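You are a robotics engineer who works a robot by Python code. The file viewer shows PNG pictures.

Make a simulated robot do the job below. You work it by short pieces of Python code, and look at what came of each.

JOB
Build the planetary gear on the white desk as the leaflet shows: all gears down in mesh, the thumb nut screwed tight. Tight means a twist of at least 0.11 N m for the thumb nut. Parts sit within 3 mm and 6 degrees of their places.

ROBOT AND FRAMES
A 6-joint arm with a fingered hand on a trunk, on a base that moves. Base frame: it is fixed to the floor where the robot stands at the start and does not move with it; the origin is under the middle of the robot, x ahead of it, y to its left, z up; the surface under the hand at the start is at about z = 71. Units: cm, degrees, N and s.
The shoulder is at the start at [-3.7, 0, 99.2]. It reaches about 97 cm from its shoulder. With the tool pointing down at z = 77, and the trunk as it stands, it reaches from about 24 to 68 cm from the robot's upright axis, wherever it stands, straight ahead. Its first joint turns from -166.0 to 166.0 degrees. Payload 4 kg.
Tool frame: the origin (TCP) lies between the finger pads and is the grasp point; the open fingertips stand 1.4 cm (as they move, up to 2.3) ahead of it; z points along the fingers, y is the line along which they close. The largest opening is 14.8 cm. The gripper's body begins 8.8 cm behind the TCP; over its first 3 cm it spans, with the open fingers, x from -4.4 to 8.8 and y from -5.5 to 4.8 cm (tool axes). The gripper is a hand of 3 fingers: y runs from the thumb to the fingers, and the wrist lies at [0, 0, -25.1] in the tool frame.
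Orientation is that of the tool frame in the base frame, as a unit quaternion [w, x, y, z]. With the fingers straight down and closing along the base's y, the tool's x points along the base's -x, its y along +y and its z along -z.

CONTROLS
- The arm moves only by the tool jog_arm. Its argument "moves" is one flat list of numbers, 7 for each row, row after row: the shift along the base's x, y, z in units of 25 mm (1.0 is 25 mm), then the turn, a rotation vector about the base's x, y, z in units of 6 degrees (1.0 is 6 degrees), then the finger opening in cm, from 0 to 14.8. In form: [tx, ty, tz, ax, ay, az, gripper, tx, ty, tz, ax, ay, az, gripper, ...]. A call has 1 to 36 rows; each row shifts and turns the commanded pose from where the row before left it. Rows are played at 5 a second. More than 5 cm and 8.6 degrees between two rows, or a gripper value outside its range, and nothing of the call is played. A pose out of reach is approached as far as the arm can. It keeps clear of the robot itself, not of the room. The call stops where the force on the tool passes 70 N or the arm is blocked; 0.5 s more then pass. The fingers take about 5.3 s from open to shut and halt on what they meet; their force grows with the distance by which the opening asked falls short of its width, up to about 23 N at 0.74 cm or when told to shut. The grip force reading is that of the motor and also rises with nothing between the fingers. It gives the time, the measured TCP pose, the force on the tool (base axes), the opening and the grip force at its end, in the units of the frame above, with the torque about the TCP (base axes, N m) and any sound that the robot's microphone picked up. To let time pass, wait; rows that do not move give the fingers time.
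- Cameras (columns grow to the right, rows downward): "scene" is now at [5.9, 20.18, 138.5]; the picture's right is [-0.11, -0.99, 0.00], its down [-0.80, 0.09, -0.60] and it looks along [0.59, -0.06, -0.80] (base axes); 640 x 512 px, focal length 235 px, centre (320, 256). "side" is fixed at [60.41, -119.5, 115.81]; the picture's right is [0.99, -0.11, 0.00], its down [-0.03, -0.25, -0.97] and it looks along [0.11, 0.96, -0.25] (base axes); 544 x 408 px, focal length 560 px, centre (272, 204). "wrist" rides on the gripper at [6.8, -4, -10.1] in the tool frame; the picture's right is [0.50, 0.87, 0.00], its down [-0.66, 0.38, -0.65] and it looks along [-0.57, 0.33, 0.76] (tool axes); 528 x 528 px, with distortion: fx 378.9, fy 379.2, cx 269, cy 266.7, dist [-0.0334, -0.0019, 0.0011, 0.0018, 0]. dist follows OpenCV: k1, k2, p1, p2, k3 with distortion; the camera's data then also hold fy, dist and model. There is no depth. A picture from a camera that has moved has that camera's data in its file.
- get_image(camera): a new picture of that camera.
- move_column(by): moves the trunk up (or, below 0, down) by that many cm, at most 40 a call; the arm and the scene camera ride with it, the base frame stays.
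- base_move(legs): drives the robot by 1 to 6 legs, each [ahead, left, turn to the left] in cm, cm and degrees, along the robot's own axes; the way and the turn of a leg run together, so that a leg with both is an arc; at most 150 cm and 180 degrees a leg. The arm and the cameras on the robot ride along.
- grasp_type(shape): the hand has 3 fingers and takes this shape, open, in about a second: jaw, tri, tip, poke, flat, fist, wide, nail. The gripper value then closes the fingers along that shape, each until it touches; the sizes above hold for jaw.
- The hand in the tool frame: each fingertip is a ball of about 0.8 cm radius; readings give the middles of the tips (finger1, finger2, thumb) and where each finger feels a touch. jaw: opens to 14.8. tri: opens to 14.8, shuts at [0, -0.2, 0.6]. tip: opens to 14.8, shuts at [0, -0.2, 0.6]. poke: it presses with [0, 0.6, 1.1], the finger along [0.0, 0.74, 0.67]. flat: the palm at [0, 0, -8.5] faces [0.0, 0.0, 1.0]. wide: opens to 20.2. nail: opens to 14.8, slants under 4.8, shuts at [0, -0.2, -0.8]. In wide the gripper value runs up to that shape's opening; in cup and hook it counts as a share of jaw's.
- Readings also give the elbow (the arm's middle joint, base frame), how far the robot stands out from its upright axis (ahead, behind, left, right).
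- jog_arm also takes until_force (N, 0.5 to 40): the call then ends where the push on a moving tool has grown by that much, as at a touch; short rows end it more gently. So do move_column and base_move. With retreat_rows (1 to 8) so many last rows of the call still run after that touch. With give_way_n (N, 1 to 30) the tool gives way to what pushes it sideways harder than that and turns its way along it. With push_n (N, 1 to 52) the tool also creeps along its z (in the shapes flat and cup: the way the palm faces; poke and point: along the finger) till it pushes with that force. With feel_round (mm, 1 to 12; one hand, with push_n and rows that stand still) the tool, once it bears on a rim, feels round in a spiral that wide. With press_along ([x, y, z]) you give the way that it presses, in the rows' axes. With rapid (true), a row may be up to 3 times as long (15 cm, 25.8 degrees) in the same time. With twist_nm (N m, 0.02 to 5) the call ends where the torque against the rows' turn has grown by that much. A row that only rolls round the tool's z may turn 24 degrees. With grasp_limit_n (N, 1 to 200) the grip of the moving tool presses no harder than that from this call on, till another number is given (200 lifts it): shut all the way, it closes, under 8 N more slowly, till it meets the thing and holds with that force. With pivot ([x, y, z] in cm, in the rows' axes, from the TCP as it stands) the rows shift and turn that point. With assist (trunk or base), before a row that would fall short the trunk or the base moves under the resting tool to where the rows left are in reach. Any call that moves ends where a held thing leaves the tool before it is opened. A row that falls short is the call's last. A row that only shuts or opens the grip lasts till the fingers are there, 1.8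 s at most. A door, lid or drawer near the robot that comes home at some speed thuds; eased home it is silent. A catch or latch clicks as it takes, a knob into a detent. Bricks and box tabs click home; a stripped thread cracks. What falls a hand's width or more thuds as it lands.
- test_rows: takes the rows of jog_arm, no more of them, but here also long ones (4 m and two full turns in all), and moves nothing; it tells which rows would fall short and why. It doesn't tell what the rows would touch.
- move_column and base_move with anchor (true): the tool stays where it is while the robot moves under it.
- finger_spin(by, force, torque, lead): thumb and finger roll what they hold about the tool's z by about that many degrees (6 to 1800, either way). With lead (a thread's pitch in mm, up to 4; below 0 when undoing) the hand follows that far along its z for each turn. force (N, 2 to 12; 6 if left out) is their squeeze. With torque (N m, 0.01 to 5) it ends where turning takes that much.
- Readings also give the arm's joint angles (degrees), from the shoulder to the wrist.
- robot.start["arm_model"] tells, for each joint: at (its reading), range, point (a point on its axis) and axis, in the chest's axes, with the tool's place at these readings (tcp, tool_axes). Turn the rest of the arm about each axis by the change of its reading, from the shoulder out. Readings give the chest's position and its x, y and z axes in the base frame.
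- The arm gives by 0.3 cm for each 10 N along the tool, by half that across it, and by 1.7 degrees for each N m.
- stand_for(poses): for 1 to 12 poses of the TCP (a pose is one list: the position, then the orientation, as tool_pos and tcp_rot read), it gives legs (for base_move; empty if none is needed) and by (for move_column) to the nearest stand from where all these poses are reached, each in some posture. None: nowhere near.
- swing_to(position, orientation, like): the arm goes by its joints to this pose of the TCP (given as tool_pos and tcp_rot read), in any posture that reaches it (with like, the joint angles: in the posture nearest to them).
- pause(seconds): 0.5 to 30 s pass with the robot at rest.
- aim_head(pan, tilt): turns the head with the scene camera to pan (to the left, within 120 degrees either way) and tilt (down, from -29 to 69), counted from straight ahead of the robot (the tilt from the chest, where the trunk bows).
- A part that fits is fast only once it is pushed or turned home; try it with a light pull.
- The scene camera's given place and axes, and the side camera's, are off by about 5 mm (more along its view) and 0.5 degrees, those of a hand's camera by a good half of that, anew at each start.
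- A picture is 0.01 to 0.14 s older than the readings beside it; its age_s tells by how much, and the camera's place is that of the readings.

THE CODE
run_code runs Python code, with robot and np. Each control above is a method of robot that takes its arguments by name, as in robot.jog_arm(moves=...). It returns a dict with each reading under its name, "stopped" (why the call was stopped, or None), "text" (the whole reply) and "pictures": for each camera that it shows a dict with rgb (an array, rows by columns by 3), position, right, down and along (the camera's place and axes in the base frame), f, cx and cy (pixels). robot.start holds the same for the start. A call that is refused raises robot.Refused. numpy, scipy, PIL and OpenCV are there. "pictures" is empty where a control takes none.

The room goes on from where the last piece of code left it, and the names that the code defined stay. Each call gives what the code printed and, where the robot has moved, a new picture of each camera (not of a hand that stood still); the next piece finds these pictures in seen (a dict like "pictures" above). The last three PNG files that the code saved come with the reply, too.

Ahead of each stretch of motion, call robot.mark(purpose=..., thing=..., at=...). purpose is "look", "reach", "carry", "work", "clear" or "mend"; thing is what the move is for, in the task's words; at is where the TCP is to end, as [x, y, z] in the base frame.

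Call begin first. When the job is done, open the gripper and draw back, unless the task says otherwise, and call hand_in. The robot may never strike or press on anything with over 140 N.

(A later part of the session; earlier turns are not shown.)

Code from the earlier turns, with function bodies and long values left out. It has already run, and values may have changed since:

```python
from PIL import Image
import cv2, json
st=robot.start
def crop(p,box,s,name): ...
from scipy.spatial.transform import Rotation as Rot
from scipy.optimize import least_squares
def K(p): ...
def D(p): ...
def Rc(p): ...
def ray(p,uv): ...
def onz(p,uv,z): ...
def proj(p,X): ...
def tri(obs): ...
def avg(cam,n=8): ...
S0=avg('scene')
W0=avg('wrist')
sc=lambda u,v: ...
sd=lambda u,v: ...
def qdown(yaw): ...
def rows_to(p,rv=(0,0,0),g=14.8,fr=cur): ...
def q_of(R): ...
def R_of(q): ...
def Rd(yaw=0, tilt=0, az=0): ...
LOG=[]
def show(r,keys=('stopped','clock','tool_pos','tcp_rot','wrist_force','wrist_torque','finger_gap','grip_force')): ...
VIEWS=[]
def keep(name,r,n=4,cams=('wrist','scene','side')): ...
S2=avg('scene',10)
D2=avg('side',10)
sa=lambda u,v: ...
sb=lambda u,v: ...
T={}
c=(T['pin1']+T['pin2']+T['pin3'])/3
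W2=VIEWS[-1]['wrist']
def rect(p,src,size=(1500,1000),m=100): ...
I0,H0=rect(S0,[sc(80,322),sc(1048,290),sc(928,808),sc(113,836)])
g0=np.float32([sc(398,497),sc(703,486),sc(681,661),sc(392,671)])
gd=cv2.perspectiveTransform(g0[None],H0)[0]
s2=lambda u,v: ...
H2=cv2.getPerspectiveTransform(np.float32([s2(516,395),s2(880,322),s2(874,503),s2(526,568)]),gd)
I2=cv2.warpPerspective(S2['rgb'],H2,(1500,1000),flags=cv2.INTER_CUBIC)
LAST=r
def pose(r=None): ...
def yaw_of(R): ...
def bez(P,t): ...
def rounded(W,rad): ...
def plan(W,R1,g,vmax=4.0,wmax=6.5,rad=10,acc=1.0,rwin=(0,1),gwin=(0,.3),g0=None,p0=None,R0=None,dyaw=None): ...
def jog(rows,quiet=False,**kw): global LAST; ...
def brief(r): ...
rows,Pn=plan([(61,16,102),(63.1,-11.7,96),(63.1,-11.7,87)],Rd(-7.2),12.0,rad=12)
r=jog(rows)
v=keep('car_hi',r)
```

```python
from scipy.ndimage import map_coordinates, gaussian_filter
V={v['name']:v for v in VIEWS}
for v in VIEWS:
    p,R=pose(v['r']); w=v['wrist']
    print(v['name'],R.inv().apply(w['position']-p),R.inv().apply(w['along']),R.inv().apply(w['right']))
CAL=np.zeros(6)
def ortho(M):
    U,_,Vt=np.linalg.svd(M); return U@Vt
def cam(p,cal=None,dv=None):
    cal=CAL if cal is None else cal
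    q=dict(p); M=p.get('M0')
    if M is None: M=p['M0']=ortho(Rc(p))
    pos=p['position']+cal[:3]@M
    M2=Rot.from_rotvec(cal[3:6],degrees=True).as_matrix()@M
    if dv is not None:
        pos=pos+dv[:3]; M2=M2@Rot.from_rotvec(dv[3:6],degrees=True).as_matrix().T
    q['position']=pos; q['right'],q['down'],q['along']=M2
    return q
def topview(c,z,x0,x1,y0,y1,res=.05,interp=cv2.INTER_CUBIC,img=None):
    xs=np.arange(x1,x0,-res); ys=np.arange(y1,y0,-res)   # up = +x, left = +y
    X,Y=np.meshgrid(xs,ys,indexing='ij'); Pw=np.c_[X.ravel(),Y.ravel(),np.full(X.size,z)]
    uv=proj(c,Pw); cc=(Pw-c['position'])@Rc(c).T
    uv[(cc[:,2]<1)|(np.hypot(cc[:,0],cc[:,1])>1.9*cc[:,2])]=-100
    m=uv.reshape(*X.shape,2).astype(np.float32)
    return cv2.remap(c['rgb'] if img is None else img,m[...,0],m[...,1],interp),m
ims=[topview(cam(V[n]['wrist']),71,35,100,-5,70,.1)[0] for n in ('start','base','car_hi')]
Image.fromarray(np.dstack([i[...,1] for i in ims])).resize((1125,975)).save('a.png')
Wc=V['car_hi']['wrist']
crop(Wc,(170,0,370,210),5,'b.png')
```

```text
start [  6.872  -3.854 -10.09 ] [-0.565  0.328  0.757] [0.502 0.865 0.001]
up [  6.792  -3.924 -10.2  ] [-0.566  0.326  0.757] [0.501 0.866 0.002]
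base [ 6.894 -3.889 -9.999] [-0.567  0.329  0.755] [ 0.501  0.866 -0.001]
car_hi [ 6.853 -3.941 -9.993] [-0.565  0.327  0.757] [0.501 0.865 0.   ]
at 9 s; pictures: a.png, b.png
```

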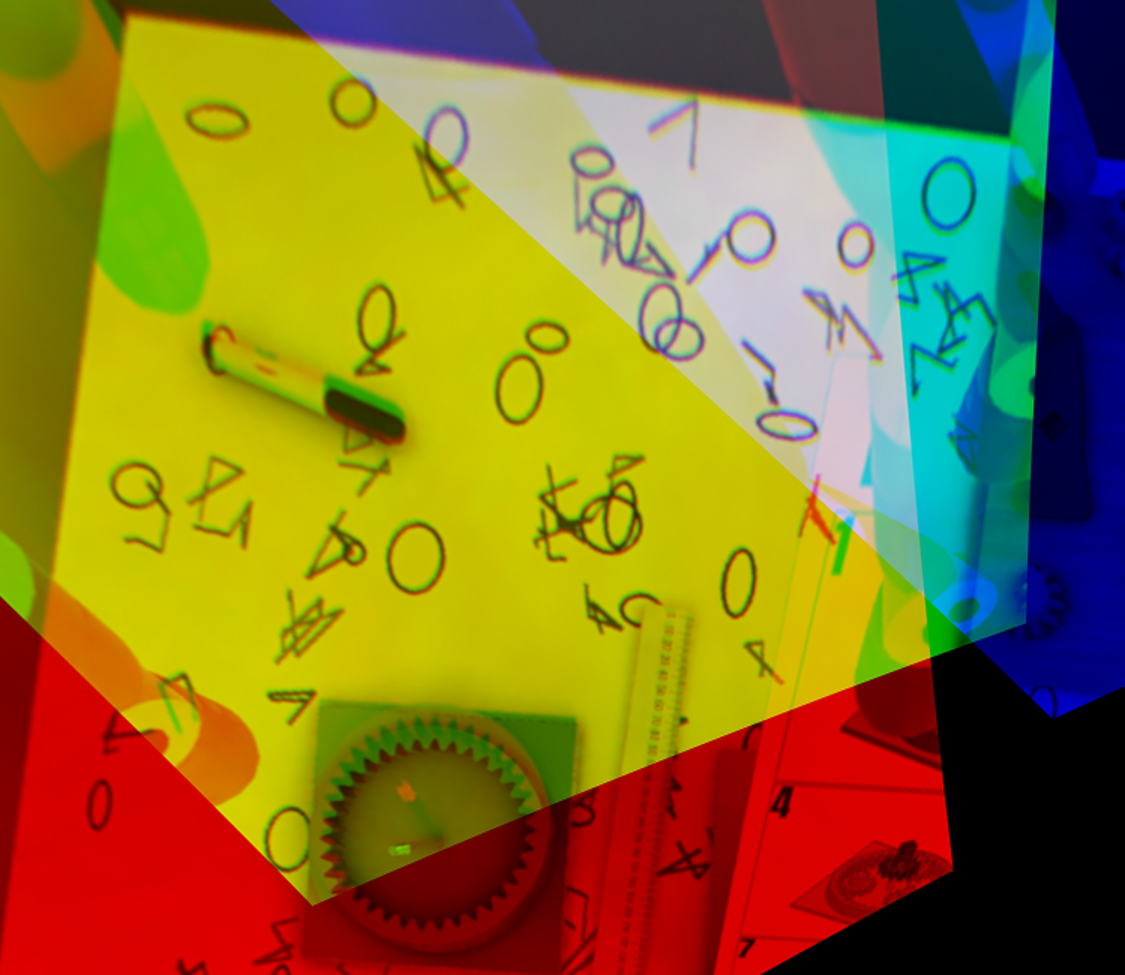

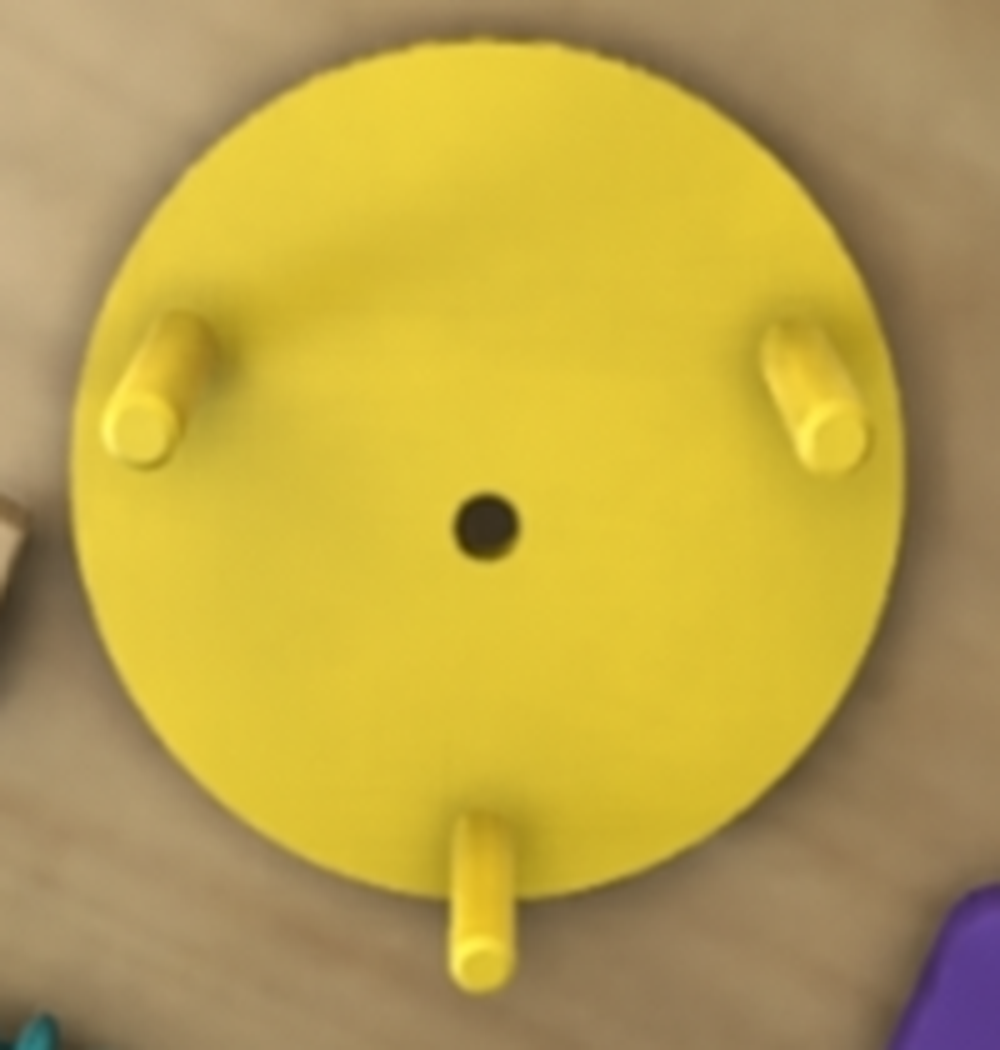

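```python
def desk_matches(pa,pb,z=71.,box=(25,100,-40,72),res=.06,win=36,step=30,minc=.9,excl=None):
    ca,cb=cam(pa),cam(pb)
    def prep(c):
        rgb=c['rgb'].astype(np.float32); g=rgb.mean(2)
        sat=(rgb.max(2)-rgb.min(2))/(g+1)
        ok=(cv2.blur(sat,(3,3))<.22).astype(np.float32); ok[:3]=0; ok[-3:]=0; ok[:,:3]=0; ok[:,-3:]=0
        I,m=topview(c,z,*box,res,img=g); O,_=topview(c,z,*box,res,cv2.INTER_NEAREST,img=ok)
        L=np.log(np.maximum(I,5)); return cv2.GaussianBlur(L,(0,0),1.5)-cv2.GaussianBlur(L,(0,0),8),O,m,I
    A,Oa,ma,Ia=prep(ca); B,Ob,mb,Ib=prep(cb); out=[]; s=12
    for i in range(win+s,A.shape[0]-win-s,step):
        for j in range(win+s,A.shape[1]-win-s,step):
            x,y=box[1]-i*res,box[3]-j*res
            if 32<x<56 and 21<y<52: continue     # ring, ruler
            if 56<=x<61 and 21<y<31: continue
            if 64<x<80 and 39<y<59: continue     # pen
            if x<51 and -22<y<25: continue       # leaflet
            if x>86+.15*y or y>71.5-.15*x or x<22+.15*y: continue
            sl=np.s_[i-win:i+win+1,j-win:j+win+1]
            if Oa[sl].min()<1 or Ob[sl].min()<1: continue
            a=A[sl]; gy,gx=np.gradient(a); ev=np.linalg.eigvalsh([[np.mean(gx*gx),np.mean(gx*gy)],[np.mean(gx*gy),np.mean(gy*gy)]])
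            if ev[0]<1e-4: continue
            c=cv2.matchTemplate(B[i-win-s:i+win+s+1,j-win-s:j+win+s+1],a,cv2.TM_CCOEFF_NORMED)
            k,l=np.unravel_index(c.argmax(),c.shape)
            if c[k,l]<minc or min(k,l)<1 or max(k,l)>2*s-1: continue
            q=c[k-1:k+2,l-1:l+2]; gr=np.array([q[2,1]-q[0,1],q[1,2]-q[1,0]])/2
            Hs=np.array([[q[2,1]+q[0,1]-2*q[1,1],(q[2,2]+q[0,0]-q[0,2]-q[2,0])/4],[0,q[1,2]+q[1,0]-2*q[1,1]]]); Hs[1,0]=Hs[0,1]
            d=np.array([k-s,l-s])-np.linalg.solve(Hs,gr)
            out.append(np.r_[proj(ca,(x,y,z)),proj(cb,(x-d[0]*res,y-d[1]*res,z))])
    return np.array(out).reshape(-1,4)
MT={}
names=['start','up','base','car_hi']
for i,a in enumerate(names):
    for b in names[i+1:]:
        MT[a,b]=desk_matches(V[a]['wrist'],V[b]['wrist']); print(a,b,len(MT[a,b]))
def ba(sp=.002,sr=.004,verbose=True):
    ns=sorted({n for k,m in MT.items() if len(m)>3 for n in k})
    def f(x,rep=False):
        cs={n:cam(V[n]['wrist'],x[:6],x[7+6*i:13+6*i]) for i,n in enumerate(ns)}; e=[]
        for (a,b),m in MT.items():
            if len(m)<4: continue
            Pa=onz(cs[a],m[:,:2],x[6]); Pb=onz(cs[b],m[:,2:],x[6])
            da=np.linalg.norm(Pa-cs[a]['position'],axis=1); db=np.linalg.norm(Pa-cs[b]['position'],axis=1)
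            d=np.where((da>db)[:,None],proj(cs[a],Pb)-m[:,:2],proj(cs[b],Pa)-m[:,2:])
            if rep: print(a,b,len(m),'rms',np.sqrt((d**2).mean(0)),'mean',d.mean(0))
            e.append(d.ravel()/.25)
        return np.r_[np.concatenate(e),x[:3]/.3,x[3:6]/.3,(x[7:].reshape(-1,6)/[sp,sp,sp,sr,sr,sr]).ravel()]
    x0=np.r_[CAL,71,np.zeros(6*len(ns))]
    s=least_squares(f,x0,loss='soft_l1')
    if verbose: f(s.x,True)
    C=np.linalg.inv(s.jac.T@s.jac); print('cal',s.x[:7],'sd',np.sqrt(np.diag(C))[:7],'cost',s.cost)
    return s.x,ns
x,ns=ba(); x2,_=ba(.06,.08); print(ns); print(x2[7:].reshape(-1,6))
```

```text
start up 245
start base 174
start car_hi 9
up base 133
up car_hi 0
base car_hi 49
start up 245 rms [0.14  0.136] mean [-0.021  0.015]
start base 174 rms [0.056 0.044] mean [-0.006  0.004]
start car_hi 9 rms [0.081 0.064] mean [0.003 0.005]
up base 133 rms [0.059 0.058] mean [ 0.014 -0.006]
base car_hi 49 rms [0.062 0.082] mean [-0.    -0.008]
cal [ 0.319  1.188  0.245 -0.162  0.051 -0.418 71.542] sd [0.135 0.42  0.435 0.041 0.037 0.015 0.59 ] cost 222.5136285759536
start up 245 rms [0.115 0.13 ] mean [-0.011  0.013]
start base 174 rms [0.037 0.04 ] mean [ 0.003 -0.002]
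start car_hi 9 rms [0.085 0.025] mean [-0.025  0.003]
up base 133 rms [0.054 0.05 ] mean [-0.002  0.002]
base car_hi 49 rms [0.059 0.052] mean [ 0.003 -0.002]
cal [ 0.101  0.068  0.057 -0.227 -0.011 -0.254 71.036] sd [0.298 0.297 0.298 0.08  0.084 0.099 0.322] cost 47.03389150817186
['base', 'car_hi', 'start', 'up']
[[ 0.027 -0.011 -0.018 -0.039  0.006 -0.04 ]
 [ 0.01   0.002  0.06   0.045 -0.073 -0.011]
 [-0.007 -0.038  0.034 -0.033  0.001 -0.012]
 [-0.031  0.057 -0.134  0.023  0.101  0.061]]
at 9 s; pictures: none, as the robot has not moved
```

```python
print(x[7:].reshape(-1,6))
for i in range(3):
    p=robot.get_image(camera='wrist')['pictures']['wrist']; print(p['position'],p['along'],p['right'],p['age_s'])
print(seen['wrist']['position'],seen['wrist']['along'])
print(LAST['pictures'].keys(), LAST.keys())
AM=st['arm_model']
def fk(r):
    q=np.array(r['joint angles'])-np.array(AM['at']); p=np.array(AM['tcp'],float); M=ortho(np.array(AM['tool_axes'],float)).T
    for i in range(6,-1,-1):
        a=np.array(AM['axis'][i],float)
        if np.linalg.norm(a)<.5: continue
        Rr=Rot.from_rotvec(a/np.linalg.norm(a)*q[i],degrees=True).as_matrix(); o=np.array(AM['point'][i])
        p=Rr@(p-o)+o; M=Rr@M
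    Cx=ortho(np.array(r['chest axes'],float)).T
    return Cx@p+r['chest position'],Rot.from_matrix(Cx@M)
for v in VIEWS:
    p,R=fk(v['r']); p2,R2=pose(v['r']); print(v['name'],p-p2,(R*R2.inv()).as_rotvec(degrees=True),v['r']['chest position'],v['scene']['position'])
```

```text
[[ 0.    -0.    -0.    -0.     0.001 -0.003]
 [ 0.    -0.     0.     0.001 -0.001 -0.   ]
 [-0.    -0.006  0.055 -0.071 -0.009 -0.002]
 [ 0.     0.037 -0.072  0.019  0.13   0.1  ]]
[ 55.85 -14.65  96.86] [ 0.605  0.258 -0.754] [-0.39   0.921  0.002] 0.135
[ 55.85 -14.65  96.86] [ 0.605  0.258 -0.754] [-0.39   0.921  0.002] 0.135
[ 55.85 -14.65  96.86] [ 0.605  0.258 -0.754] [-0.39   0.921  0.002] 0.135
[ 55.85 -14.65  96.86] [ 0.605  0.258 -0.754]
dict_keys([]) dict_keys(['stopped', 'text', 'clock', 'tool_pos', 'tcp_rot', 'wrist_force', 'wrist_torque', 'finger_gap', 'grip_force', 'shape', 'fingertips', 'joint angles', 'elbow', "joints allow a turn about the tool's z of", 'trunk travel left (down, up)', 'robot x, y, heading', 'stands out', 'chest position', 'chest axes', 'head pan, tilt', 'pictures'])
start [ 0.048  0.089 -0.016] [ 0.036 -0.096  0.146] [-6.61, 0.02, 99.8] [  5.9   20.18 138.5 ]
up [ 0.024  0.01  -0.134] [-0.073  0.088  0.12 ] [-4.49, -0.03, 115.45] [  4.47  20.18 154.52]
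base [-0.152 -0.08  -0.091] [ 0.166 -0.188  0.013] [11.41, 1.71, 115.49] [ 23.34  20.55 154.52]
car_hi [ 0.074 -0.052  0.102] [-0.006 -0.141 -0.006] [11.61, 1.86, 115.55] [ 23.43  20.55 154.52]
at 9 s; pictures: none, as the robot has not moved
```

```python
CAL=np.r_[0,0,0,x2[3:6]]
def samp(img,uv):
    return np.stack([map_coordinates(img[...,c],[uv[...,1],uv[...,0]],order=1,mode='nearest') for c in range(img.shape[2])],-1)
def edges(p,uv,nrm,rng=3,ch=None):
    img=p.get('_s')
    if img is None: img=p['_s']=cv2.resize(cv2.GaussianBlur(p['rgb'].astype(np.float32),(0,0),.5),None,fx=4,fy=4,interpolation=cv2.INTER_CUBIC)
    t=np.arange(-rng-.5,rng+.51,.125); S=samp(img,(uv[:,None]+t[None,:,None]*nrm[:,None]+.5)*4-.5)
    G=S[:,8:]-S[:,:-8]; t=t[4:-4]
    g=np.linalg.norm(G,axis=2) if ch is None else G@np.array(ch,float)
    k=g.argmax(1); st_=g[np.arange(len(g)),k]
    w=np.maximum(g-.7*st_[:,None],0)*(abs(t[None]-t[k][:,None])<1.3)
    off=(w*t).sum(1)/(w.sum(1)+1e-9)
    ok=(k>0)&(k<len(t)-1)&(uv.min(1)>2)&(uv[:,0]<p['rgb'].shape[1]-3)&(uv[:,1]<p['rgb'].shape[0]-3)
    return uv+off[:,None]*nrm,st_*ok
def circ(c,r,n=60,a0=0,a1=360):
    a=np.radians(np.linspace(a0,a1,n,endpoint=(a1-a0)<360))
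    return np.array(c)+r*np.c_[np.cos(a),np.sin(a),0*a],np.c_[-np.sin(a),np.cos(a),0*a]
def normals(c,X,Tg):
    uv=proj(c,X).reshape(-1,2); t=proj(c,X+.01*Tg).reshape(-1,2)-uv; t/=np.linalg.norm(t,axis=1)[:,None]+1e-12
    return uv,np.c_[-t[:,1],t[:,0]]
def overlay(p,box,s,name,sets):
    im=np.array(Image.fromarray(p['rgb']).crop(box).resize((int((box[2]-box[0])*s),int((box[3]-box[1])*s)),Image.BICUBIC))
    for uv,col in sets:
        for u in np.array(uv).reshape(-1,2):
            if np.all(np.abs(u)<2000): cv2.circle(im,(int(((u[0]+.5-box[0])*s-.5)*16),int(((u[1]+.5-box[1])*s-.5)*16)),20,col,-1,cv2.LINE_AA,4)
    if name: Image.fromarray(im).save(name)
    return im
c=cam(Wc); cb=lambda u,v:(170+u/5-.5,v/5-.5)
obs=np.array([cb(487,527),cb(481,964),cb(835,439),cb(138,432)])
def f(x):
    a=np.radians(x[3]+np.array([0,120,240]))
    X=np.vstack([x[:3],x[:3]+np.c_[4.2*np.cos(a),4.2*np.sin(a),np.full(3,x[4])]])
    return (proj(c,X)-obs).ravel()
s=least_squares(f,[63.1,-11.7,72.5,23,3.7]); print(s.x,s.fun)
xc=s.x
X,Tg=circ(xc[:3],5.35,120); uv,n=normals(c,X,Tg); e,stg=edges(Wc,uv,n,4,ch=None)
Pw=onz(c,e,xc[2]); s2_=least_squares(lambda y:np.hypot(Pw[:,0]-y[0],Pw[:,1]-y[1])-y[2],[63,-11,5.3],loss='cauchy',f_scale=.02); print('disc',s2_.x)
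X,Tg=circ(xc[:3],.42,30); uv,n=normals(c,X,Tg); e2,stg=edges(Wc,uv,n,3)
Pw=onz(c,e2,xc[2]); s3=least_squares(lambda y:np.hypot(Pw[:,0]-y[0],Pw[:,1]-y[1])-y[2],[63,-11,.4]); print('hole',s3.x)
# nominal camera in the tool frame
TC=np.array([6.842,-3.95,-10.08]); al=np.array([-.566,.3268,.7569]); rt=np.array([.5,.866,0]); MC=ortho(np.array([rt,np.cross(al,rt),al]))
def toolcam(p,cal=None):
    q=dict(p); q.pop('M0',None); q['position']=TC.copy(); q['right'],q['down'],q['along']=MC; return cam(q,cal)
def sphere_sil(c,X,r,n=60):
    d=X-c['position']; L=np.linalg.norm(d); d=d/L; a=np.cross(d,[0,0,1.]); a/=np.linalg.norm(a); b=np.cross(d,a); t=np.linspace(0,2*np.pi,n,endpoint=False)[:,None]
    return X-d*r*r/L+r*np.sqrt(1-r*r/L/L)*(a*np.cos(t)+b*np.sin(t)),-a*np.sin(t)+b*np.cos(t)
tc=toolcam(Wc); sets=[(e,(255,0,0)),(e2,(255,0,0))]
for a in (30,150,270):
    X=np.array([6.83*np.cos(np.radians(a)),6.83*np.sin(np.radians(a)),.6])
    sets.append((proj(tc,sphere_sil(tc,X,.8)[0]),(255,0,0)))
overlay(Wc,(0,0,528,420),2.5,'a.png',sets)
```

```text
[ 63.065 -11.669  72.246  22.023   3.625] [-0.318 -0.001  0.152  0.194 -0.055 -0.042  0.192 -0.12 ]
disc [ 63.063 -11.644   5.218]
hole [ 63.069 -11.65    0.408]
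at 9 s; pictures: a.png
```

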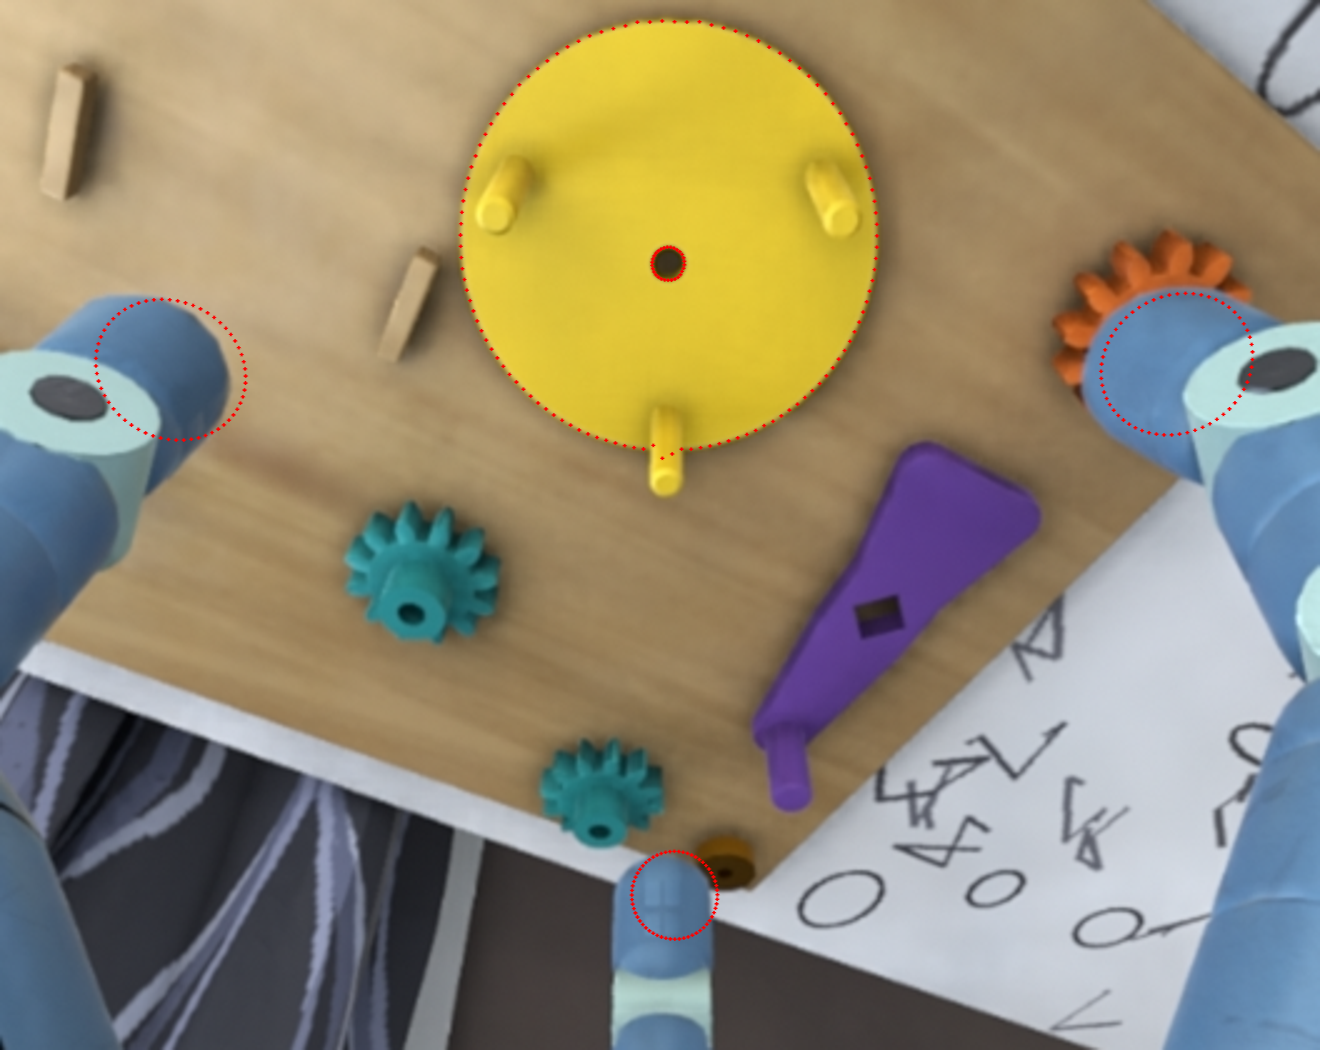

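```python
from scipy import ndimage as ndi
def blob(p,seed,rad=22,dark=True):
    g=p['rgb'].astype(np.float32)[...,1]; g4=cv2.resize(g,None,fx=4,fy=4,interpolation=cv2.INTER_CUBIC)
    u,v=int((seed[0]+.5)*4),int((seed[1]+.5)*4); r=rad*4
    u0,v0=max(u-r,0),max(v-r,0); w=g4[v0:v+r,u0:u+r]
    lo=np.median(g4[v-4:v+5,u-4:u+5]); hi=np.percentile(w,85)
    lab,_=ndi.label(w<(lo+hi)/2); m=lab==lab[v-v0,u-u0]; yy,xx=np.nonzero(m)
    return np.array([(xx.mean()+u0+.5)/4-.5,(yy.mean()+v0+.5)/4-.5]),m.sum()/16
hl,al_=blob(Wc,(27,159)); hr,ar_=blob(Wc,(510,148)); print(hl,al_,hr,ar_)
# far finger's hinge barrel: its two ends
ends=[]
for vv in (394,398,402):
    uv=np.array([[245,vv],[284,vv]],float); e,sg=edges(Wc,uv,np.array([[1.,0],[1,0]]),3); ends.append(e[:,0]); print(vv,e[:,0],sg)
for vv in (468,474,480):
    uv=np.array([[239,vv],[289,vv]],float); e,sg=edges(Wc,uv,np.array([[1.,0],[1,0]]),3); print(vv,e[:,0],sg)
ends=np.mean(ends,0)
def fin(a,r,w,z):
    a=np.radians(a); return np.array([r*np.cos(a)-w*np.sin(a),r*np.sin(a)+w*np.cos(a),z])
def f(x,rr=6.83):
    dt=MC@np.array([x[0],x[1],0]); tc=toolcam(Wc,np.r_[dt,x[4:7]]); w=x[3]
    return np.r_[proj(tc,fin(270,rr,w+.02,x[2]))-hl,proj(tc,fin(30,rr,-w-.02,x[2]))-hr,
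       proj(tc,fin(150,rr,w,x[2]))[0]-ends[0]-.8,proj(tc,fin(150,rr,-w,x[2]))[0]-ends[1]+.8,(x[4:7]-CAL[3:])/.1*.3]
for rr in (6.72,6.83):
    s=least_squares(f,[0,0,-1.2,.88,*CAL[3:]],args=(rr,)); print(s.x,s.fun,MC@np.r_[s.x[:2],0])
crop(V['car_hi']['side'],(170,130,280,300),7,'a.png')
```

```text
[ 27.217 159.057] 436.25 [510.544 147.731] 427.875
394 [244.579 283.659] [99.112 96.611]
398 [244.641 283.851] [103.679  98.297]
402 [244.699 283.975] [101.333  89.451]
468 [238.349 288.923] [89.587 77.567]
474 [238.146 289.398] [65.76  67.874]
480 [238.09  289.458] [70.112 70.638]
[-0.316  0.167 -2.081  0.763 -0.188 -0.34  -0.489] [-2.413 -3.73  -2.388  3.727  4.145  4.075  0.118 -0.987 -0.707] [-0.014  0.271  0.234]
[-0.21   0.105 -1.95   0.776 -0.188 -0.34  -0.489] [-2.413 -3.73  -2.388  3.727  4.145  4.075  0.118 -0.987 -0.707] [-0.014  0.177  0.153]
at 9 s; pictures: a.png
```

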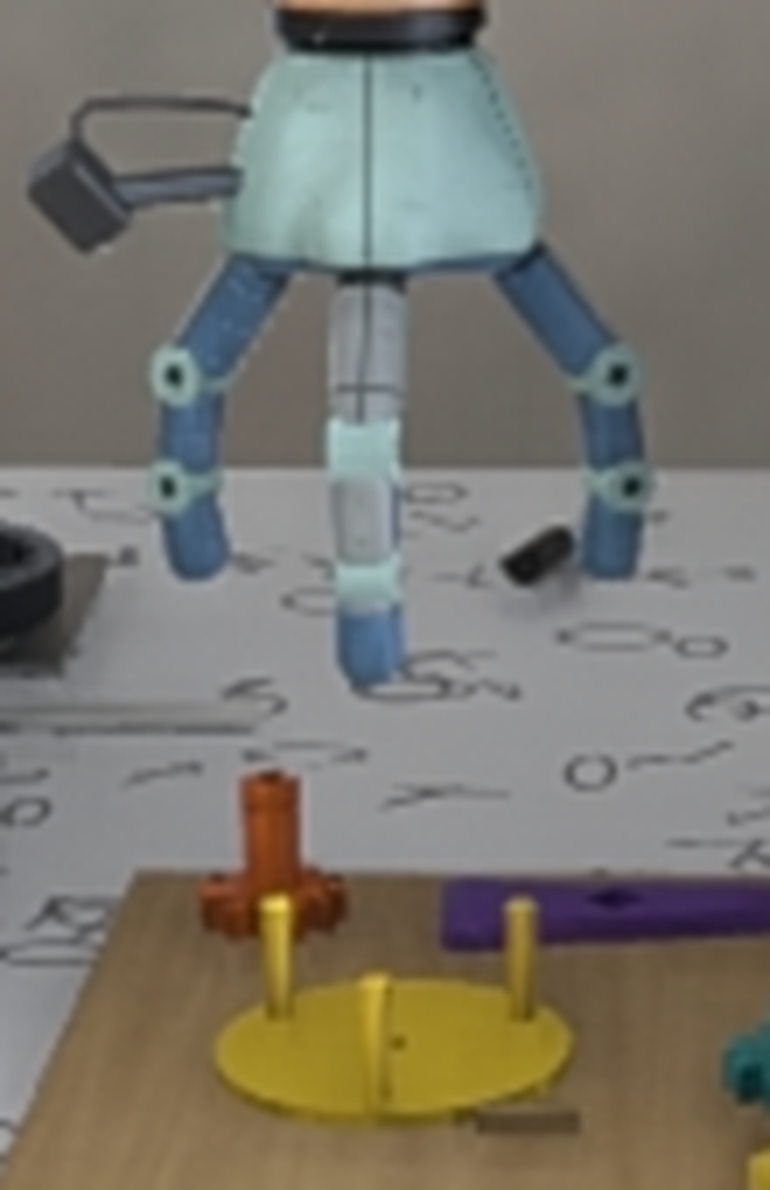

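```python
CAL=np.r_[.195,0,0,x2[3:6]]
def ba(sp=.06,sr=.08,verbose=True,cal0=None,cals=(.02,.1,.15)):
    ns=sorted({n for k,m in MT.items() if len(m)>3 for n in k}); cal0=np.array([.195,0,0]) if cal0 is None else cal0
    def f(x,rep=False):
        cs={n:cam(V[n]['wrist'],x[:6],x[7+6*i:13+6*i]) for i,n in enumerate(ns)}; e=[]
        for (a,b),m in MT.items():
            if len(m)<4: continue
            Pa=onz(cs[a],m[:,:2],x[6]); Pb=onz(cs[b],m[:,2:],x[6])
            da=np.linalg.norm(Pa-cs[a]['position'],axis=1); db=np.linalg.norm(Pa-cs[b]['position'],axis=1)
            d=np.where((da.mean()>db.mean()),proj(cs[a],Pb)-m[:,:2],proj(cs[b],Pa)-m[:,2:])
            if rep: print(a,b,len(m),'rms',np.sqrt((d**2).mean(0)))
            d=d.ravel()/.2; e.append(d/(1+d*d)**.35)
        return np.r_[np.concatenate(e),(x[:3]-cal0)/cals,x[3:6]/.3,(x[7:].reshape(-1,6)/[sp,sp,sp,sr,sr,sr]).ravel()]
    s=least_squares(f,np.r_[CAL,71,np.zeros(6*len(ns))])
    if verbose: f(s.x,True)
    C=np.linalg.inv(s.jac.T@s.jac); print('cal',s.x[:7],'sd',np.sqrt(np.diag(C))[:7],'cost',s.cost)
    for i,n in enumerate(ns): V[n]['dv']=s.x[7+6*i:13+6*i]
    return s.x,ns
x2,ns=ba(verbose=False); CAL=x2[:6]; ZD=x2[6]
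def vc(n): return cam(V[n]['wrist'],None,V[n].get('dv'))
# ring: teeth outline on the top face
def ringpts(x):
    cx,cy,z,ph,rp,hw,sl=x[:7]; X=[];Tg=[]
    for k in range(36):
        a=np.radians(ph+10*k); er=np.array([np.cos(a),np.sin(a),0]); et=np.array([-er[1],er[0],0])
        for sg in (1,-1):
            for d in (-.1,.1):
                X.append(np.array([cx,cy,z])+er*(rp+d)+sg*et*(hw-sl*d)); Tg.append(sg*(er-sg*et*sl))
    return np.array(X),np.array(Tg)
ims=[topview(vc(n),73.4,33,54,30,51,.03)[0] for n in ('start','base')]
Image.fromarray(np.hstack(ims+[np.dstack([ims[0][...,1],ims[1][...,1],ims[1][...,1]])])).resize((1575,525)).save('a.png')
print('post top',tri([(vc('start'),(180+550/5-.5,60+723/5-.5)),(vc('base'),(300+795/5-.5,73/5-.5))]))
print('post foot',tri([(vc('start'),(180+541/5-.5,60+585/5-.5)),(vc('base'),(300+662/5-.5,30/5-.5))]))
print('corner',tri([(vc('start'),(180+82/5-.5,60+660/5-.5)),(vc('base'),(300+45/5-.5,248/5-.5))]))
print('corner',tri([(vc('start'),(180+607/5-.5,60+950/5-.5)),(vc('base'),(300+695/5-.5,616/5-.5))]))
```

```text
cal [ 0.195  0.011  0.022 -0.233 -0.03  -0.246 71.036] sd [0.02  0.099 0.148 0.064 0.07  0.081 0.152] cost 44.66719114504782
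post top (array([43.575, 40.564, 78.815]), [array([0.3, 0.3]), array([-0.4, -0.3])])
post foot (array([43.605, 40.663, 72.216]), [array([0.3, 0.3]), array([-0.4, -0.3])])
corner (array([51.419, 31.644, 71.678]), [array([-0.1, -0.1]), array([0.2, 0.1])])
corner (array([52.648, 48.473, 71.738]), [array([0.1, 0.1]), array([-0.2, -0.2])])
at 9 s; pictures: a.png
```

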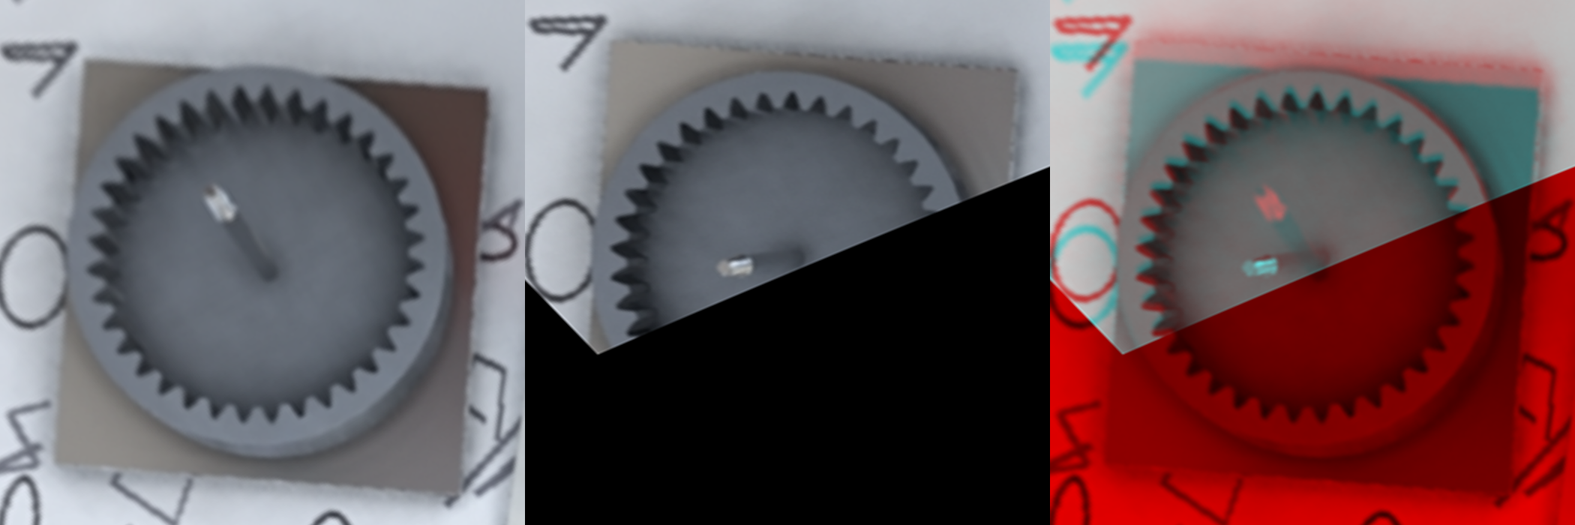

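```python
def ringmodel(x):
    X,Tg=ringpts(x); X2,T2=circ(x[:3],x[7],90)
    return np.vstack([X,X2]),np.vstack([Tg,T2])
def fit(model,x0,cams,free=None,rngs=(3,2,1.5),ch=None,minst=8,prior=None,mask=None,fs=.3,verbose=True):
    x=np.array(x0,float); free=list(range(len(x))) if free is None else list(free)
    import inspect; two=len(inspect.signature(model).parameters)>1
    M=(lambda x,c:model(x,c)) if two else (lambda x,c:model(x))
    for rng in rngs:
        O=[]
        for c in cams:
            X,Tg=M(x,c)[:2]; uv,n=normals(c,X,Tg); e,sg=edges(c,uv,n,rng,ch); ok=sg>minst
            if mask is not None: ok&=mask(c,uv,X,x)
            O.append((e,n,ok))
        def f(y):
            xx=x.copy(); xx[free]=y
            r=np.concatenate([((proj(c,M(xx,c)[0])-e)*n).sum(1)[ok] for c,(e,n,ok) in zip(cams,O)])/fs
            r=np.sign(r)*np.sqrt(np.log1p(r*r))
            return r if prior is None else np.r_[r,prior(xx)]
        s=least_squares(f,x[free]); x[free]=s.x
    if verbose:
        r=np.concatenate([((proj(c,M(x,c)[0])-e)*n).sum(1)[ok] for c,(e,n,ok) in zip(cams,O)])
        print('fit',x,'sd',np.sqrt(np.diag(np.linalg.pinv(s.jac.T@s.jac))),'n',len(r),'med %.2f'%np.median(abs(r)))
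    return x,O
cs=[vc(n) for n in ('start','up','base')]
best=None
for ph in (0,2.5,5,7.5):
    xr,O=fit(ringmodel,[43.6,40.6,73.7,ph,6.3,.3,.4,7.6],cs,free=[0,1,2,3,5,6,7])
    X,Tg=ringpts(xr); uv,n=normals(cs[0],X,Tg); sc_=edges(cs[0],uv,n,.75,ch=(1,1,1))[1].mean(),edges(cs[0],uv,n,.75,ch=(-1,-1,-1))[1].mean(); print(sc_)
    if xr[6]>0 and (best is None or max(sc_)>best[0]): best=(max(sc_),xr)
XR=best[1]; print(XR)
overlay(cs[0],(215,105,365,245),7,'a.png',[(proj(cs[0],ringmodel(XR)[0]),(255,0,0))])
```

```text
fit [43.597 40.603 73.957  0.7    6.3    0.289 -0.536  7.498] sd [0.004 0.004 0.011 0.021 0.002 0.022 0.004] n 564 med 0.10
(np.float64(94.35041054089864), np.float64(0.0))
fit [43.594 40.601 73.955  5.602  6.3    0.265  0.384  7.497] sd [0.005 0.005 0.012 0.027 0.003 0.028 0.004] n 556 med 0.13
(np.float64(0.0), np.float64(94.3718032836914))
fit [43.598 40.604 73.956  5.7    6.3    0.262  0.428  7.498] sd [0.004 0.004 0.011 0.021 0.002 0.021 0.004] n 564 med 0.10
(np.float64(0.0), np.float64(94.34855805502997))
fit [43.598 40.604 73.956  5.7    6.3    0.262  0.428  7.498] sd [0.004 0.004 0.011 0.021 0.002 0.021 0.004] n 564 med 0.10
(np.float64(0.0), np.float64(94.34859212239583))
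[43.594 40.601 73.955  5.602  6.3    0.265  0.384  7.497]
at 9 s; pictures: a.png
```

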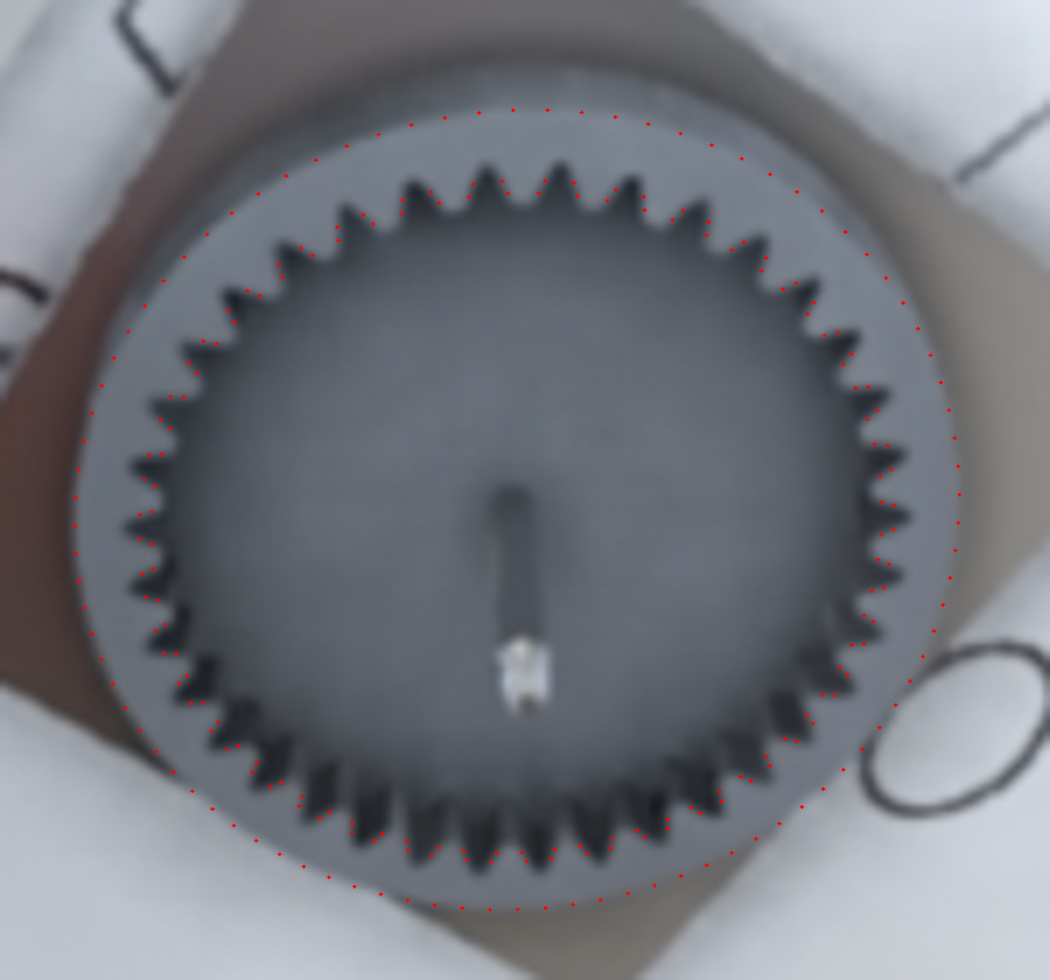

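```python
XR=np.array([43.598,40.604,73.956,5.7,6.3,.262,.428,7.498])
def tcp_cam(c):
    tc=toolcam(c); R=Rot.from_matrix(Rc(c).T@Rc(tc)); return c['position']-R.apply(tc['position']),R
def take(name,n=5):
    v=keep(name,LAST,n); V[name]=v; c=cam(v['wrist']); p,R=tcp_cam(c)
    print(name,'tcp by cam',p,'yaw %.2f'%yaw_of(R),'z axis',R.apply([0,0,1])); return c,p,R
c=vc('car_hi'); p,R=tcp_cam(c); print(p,yaw_of(R))
def f(x):
    a=np.radians(x[3]+np.array([0,120,240]))
    X=np.vstack([x[:3],x[:3]+np.c_[4.2*np.cos(a),4.2*np.sin(a),np.full(3,x[4])]])
    return (proj(c,X)-obs).ravel()
xc=least_squares(f,[63.1,-11.7,72.5,23,3.7]).x; print(xc)
tgt=np.array([xc[0],xc[1]+.02,xc[2]+xc[4]-.4])
rows,Pn=plan([tgt+[0,0,5],tgt],Rd(xc[3]-30),10.6,vmax=2.5,acc=.6,rad=2,p0=p,R0=R); print(len(rows))
r=jog(rows); c,p,R=take('car_lo')
crop(c,(0,0,528,528),2,'a.png')
```

```text
[ 63.197 -11.526  86.891] -7.044680659391755
[ 63.053 -11.46   72.33   22.027   3.607]
9
clock: 10.9 | tool_pos: [63.04, -11.53, 75.68] | tcp_rot: [-0.001, 0.071, 0.997, -0.001] | wrist_force: [0.0, -0.9, 0.0] | wrist_torque: [0.01, 0.05, -0.02] | finger_gap: 10.36 | grip_force: 0.0 | fingertips: [[5.22, 2.99, 0.65], [-5.23, 2.94, 0.64], [0.03, -6.08, 0.54]] | joint angles: [6.5, 53.0, 0.0, 99.6, 1.3, 21.8, -97.9] | joints allow a turn about the tool's z of: [270.0, -70.0]
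car_lo tcp by cam [ 63.004 -11.587  75.668] yaw -8.21 z axis [-0.003 -0.003 -1.   ]
at 11 s; pictures: scene, wrist, side, a.png
```

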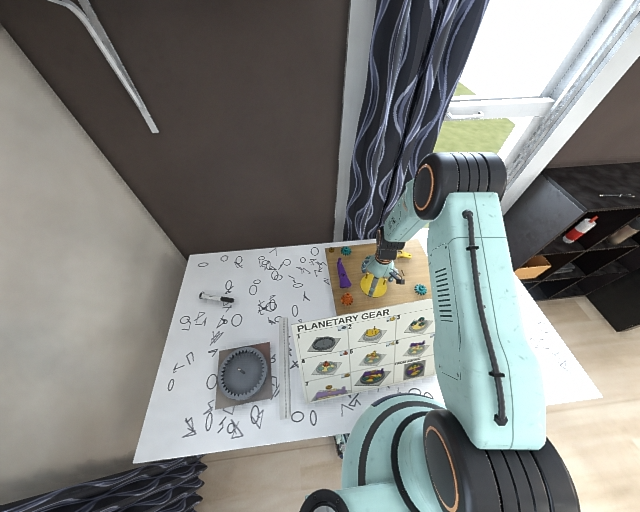

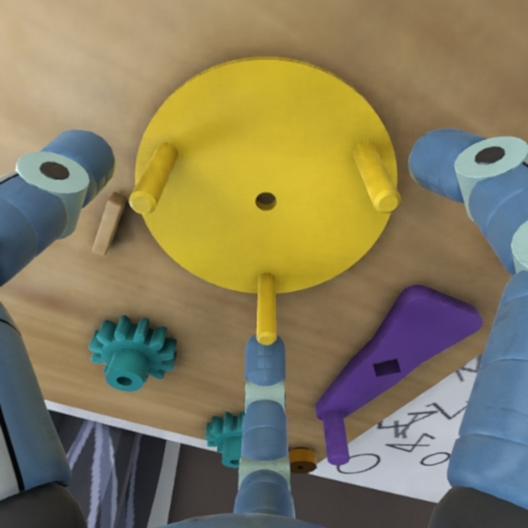

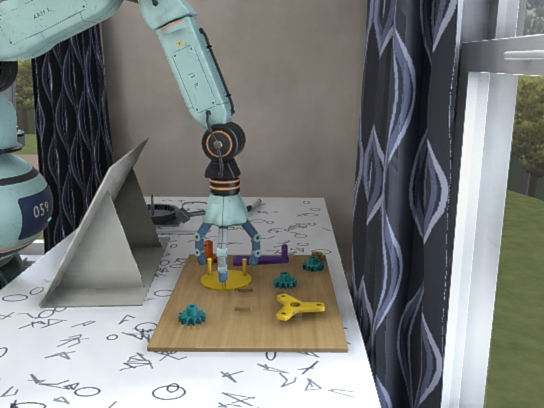

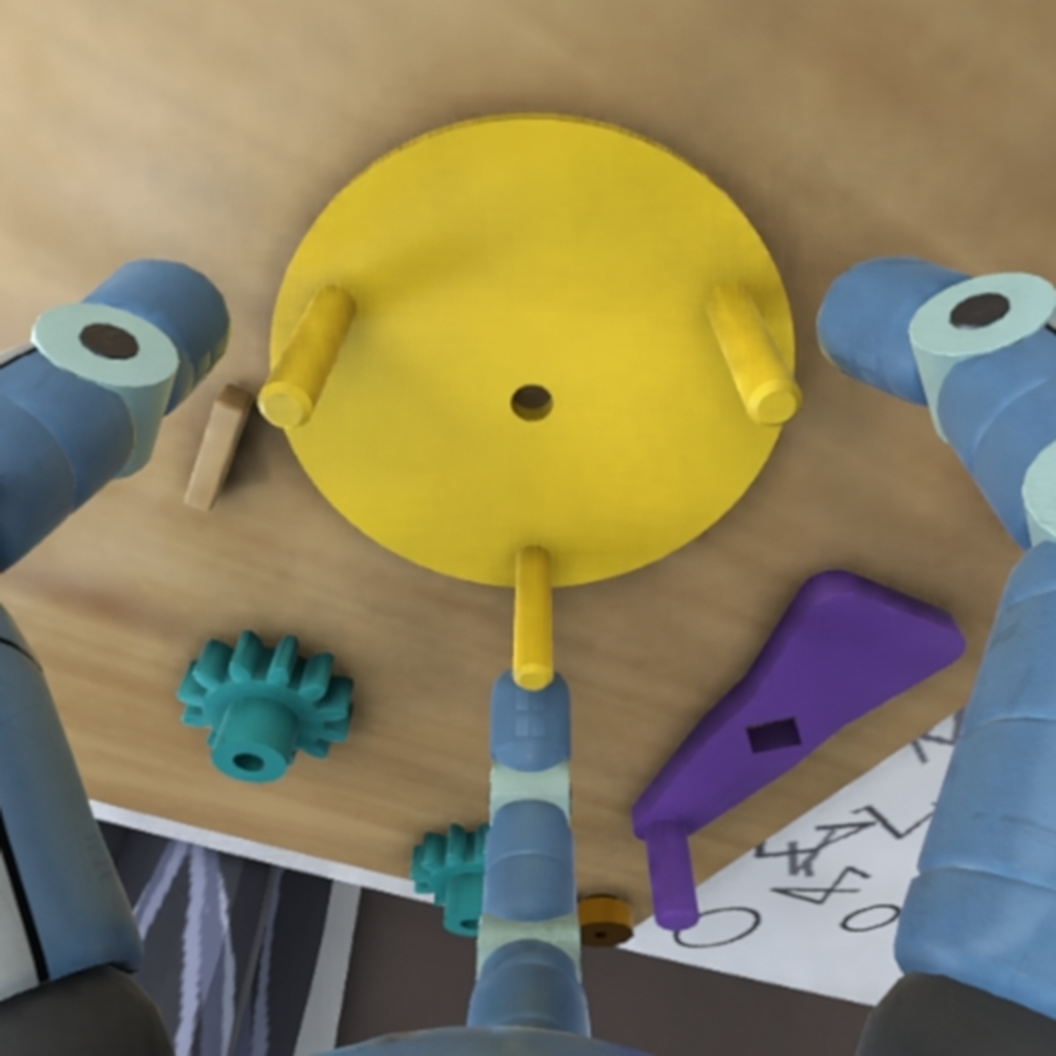

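```python
def cyl_sil(c,ctr,r,z0,z1,n=8):
    d=c['position'][:2]-np.array(ctr[:2]); L=np.linalg.norm(d); a=np.arctan2(d[1],d[0]); b=np.arccos(r/L); X=[];T=[]
    for sg in (1,-1):
        for z in np.linspace(z0,z1,n):
            X.append([ctr[0]+r*np.cos(a+sg*b),ctr[1]+r*np.sin(a+sg*b),z]); T.append([0,0,sg])
    return np.array(X),np.array(T,float)
def cat(L): return np.vstack([l[0] for l in L]),np.vstack([l[1] for l in L])
def azim(c,ctr): d=c['position'][:2]-np.array(ctr[:2]); return np.degrees(np.arctan2(d[1],d[0]))
def body(local):
    # x = [x,y,z,yaw,tilt x,tilt y, shape...]; local(shape, camera in the part's frame)
    def m(x,c):
        Rb=(Rot.from_rotvec([x[4],x[5],0],degrees=True)*Rot.from_euler('z',x[3],degrees=True)).as_matrix()
        X,Tg=local(x[6:],dict(position=Rb.T@(c['position']-x[:3])))
        return X@Rb.T+x[:3],Tg@Rb.T
    return m
def carrier_l(s,c):
    Rdisc,rh,rp,hp,rt=s; a=azim(c,(0,0))
    L=[circ((0,0,0),Rdisc,60,a+45,a+315),circ((0,0,0),rh,16)]
    for k in range(3):
        q=4.2*np.array([np.cos(k*2*np.pi/3),np.sin(k*2*np.pi/3),0]); b=azim(c,q)
        L+=[cyl_sil(c,q,rp,1.0,3.3,8),circ(q+[0,0,hp],rt,12)]
    return cat(L)
carrier=body(carrier_l)
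c_lo=cam(V['car_lo']['wrist']); c_hi=vc('car_hi')
x0=[63.05,-11.46,72.33,22,0,0,5.2,.41,.38,3.6,.28]
xa,O=fit(carrier,x0,[c_lo],rngs=(4,3,2,1.2)); overlay(c_lo,(120,40,410,360),3.5,'a.png',[(proj(c_lo,carrier(xa,c_lo)[0]),(255,0,0))])
xb,O=fit(carrier,np.r_[x0[:6],xa[6:]],[c_hi],rngs=(2,1.2))
print('in tool frame',R.inv().apply(xa[:3]-p))
tc=toolcam(c_lo); sets=[(proj(tc,sphere_sil(tc,np.array(X),.85)[0]),(255,0,0)) for X in [fin(a,6.03,0,.6) for a in (30,150,270)]]
overlay(c_lo,(0,80,528,420),2.5,'b.png',sets)
```

```text
fit [ 63.023 -11.505  72.394  21.785   0.021  -0.005   5.203   0.422   0.406   3.707   0.28 ] sd [0.004 0.002 0.012 0.039 0.039 0.057 0.004 0.003 0.002 0.011 0.002] n 138 med 0.08
fit [ 63.056 -11.435  72.321  21.87    0.143  -0.189   5.211   0.41    0.408   3.75    0.276] sd [0.009 0.004 0.039 0.055 0.081 0.139 0.008 0.005 0.003 0.039 0.004] n 146 med 0.08
in tool frame [-0.017  0.095  3.274]
at 11 s; pictures: a.png, b.png
```

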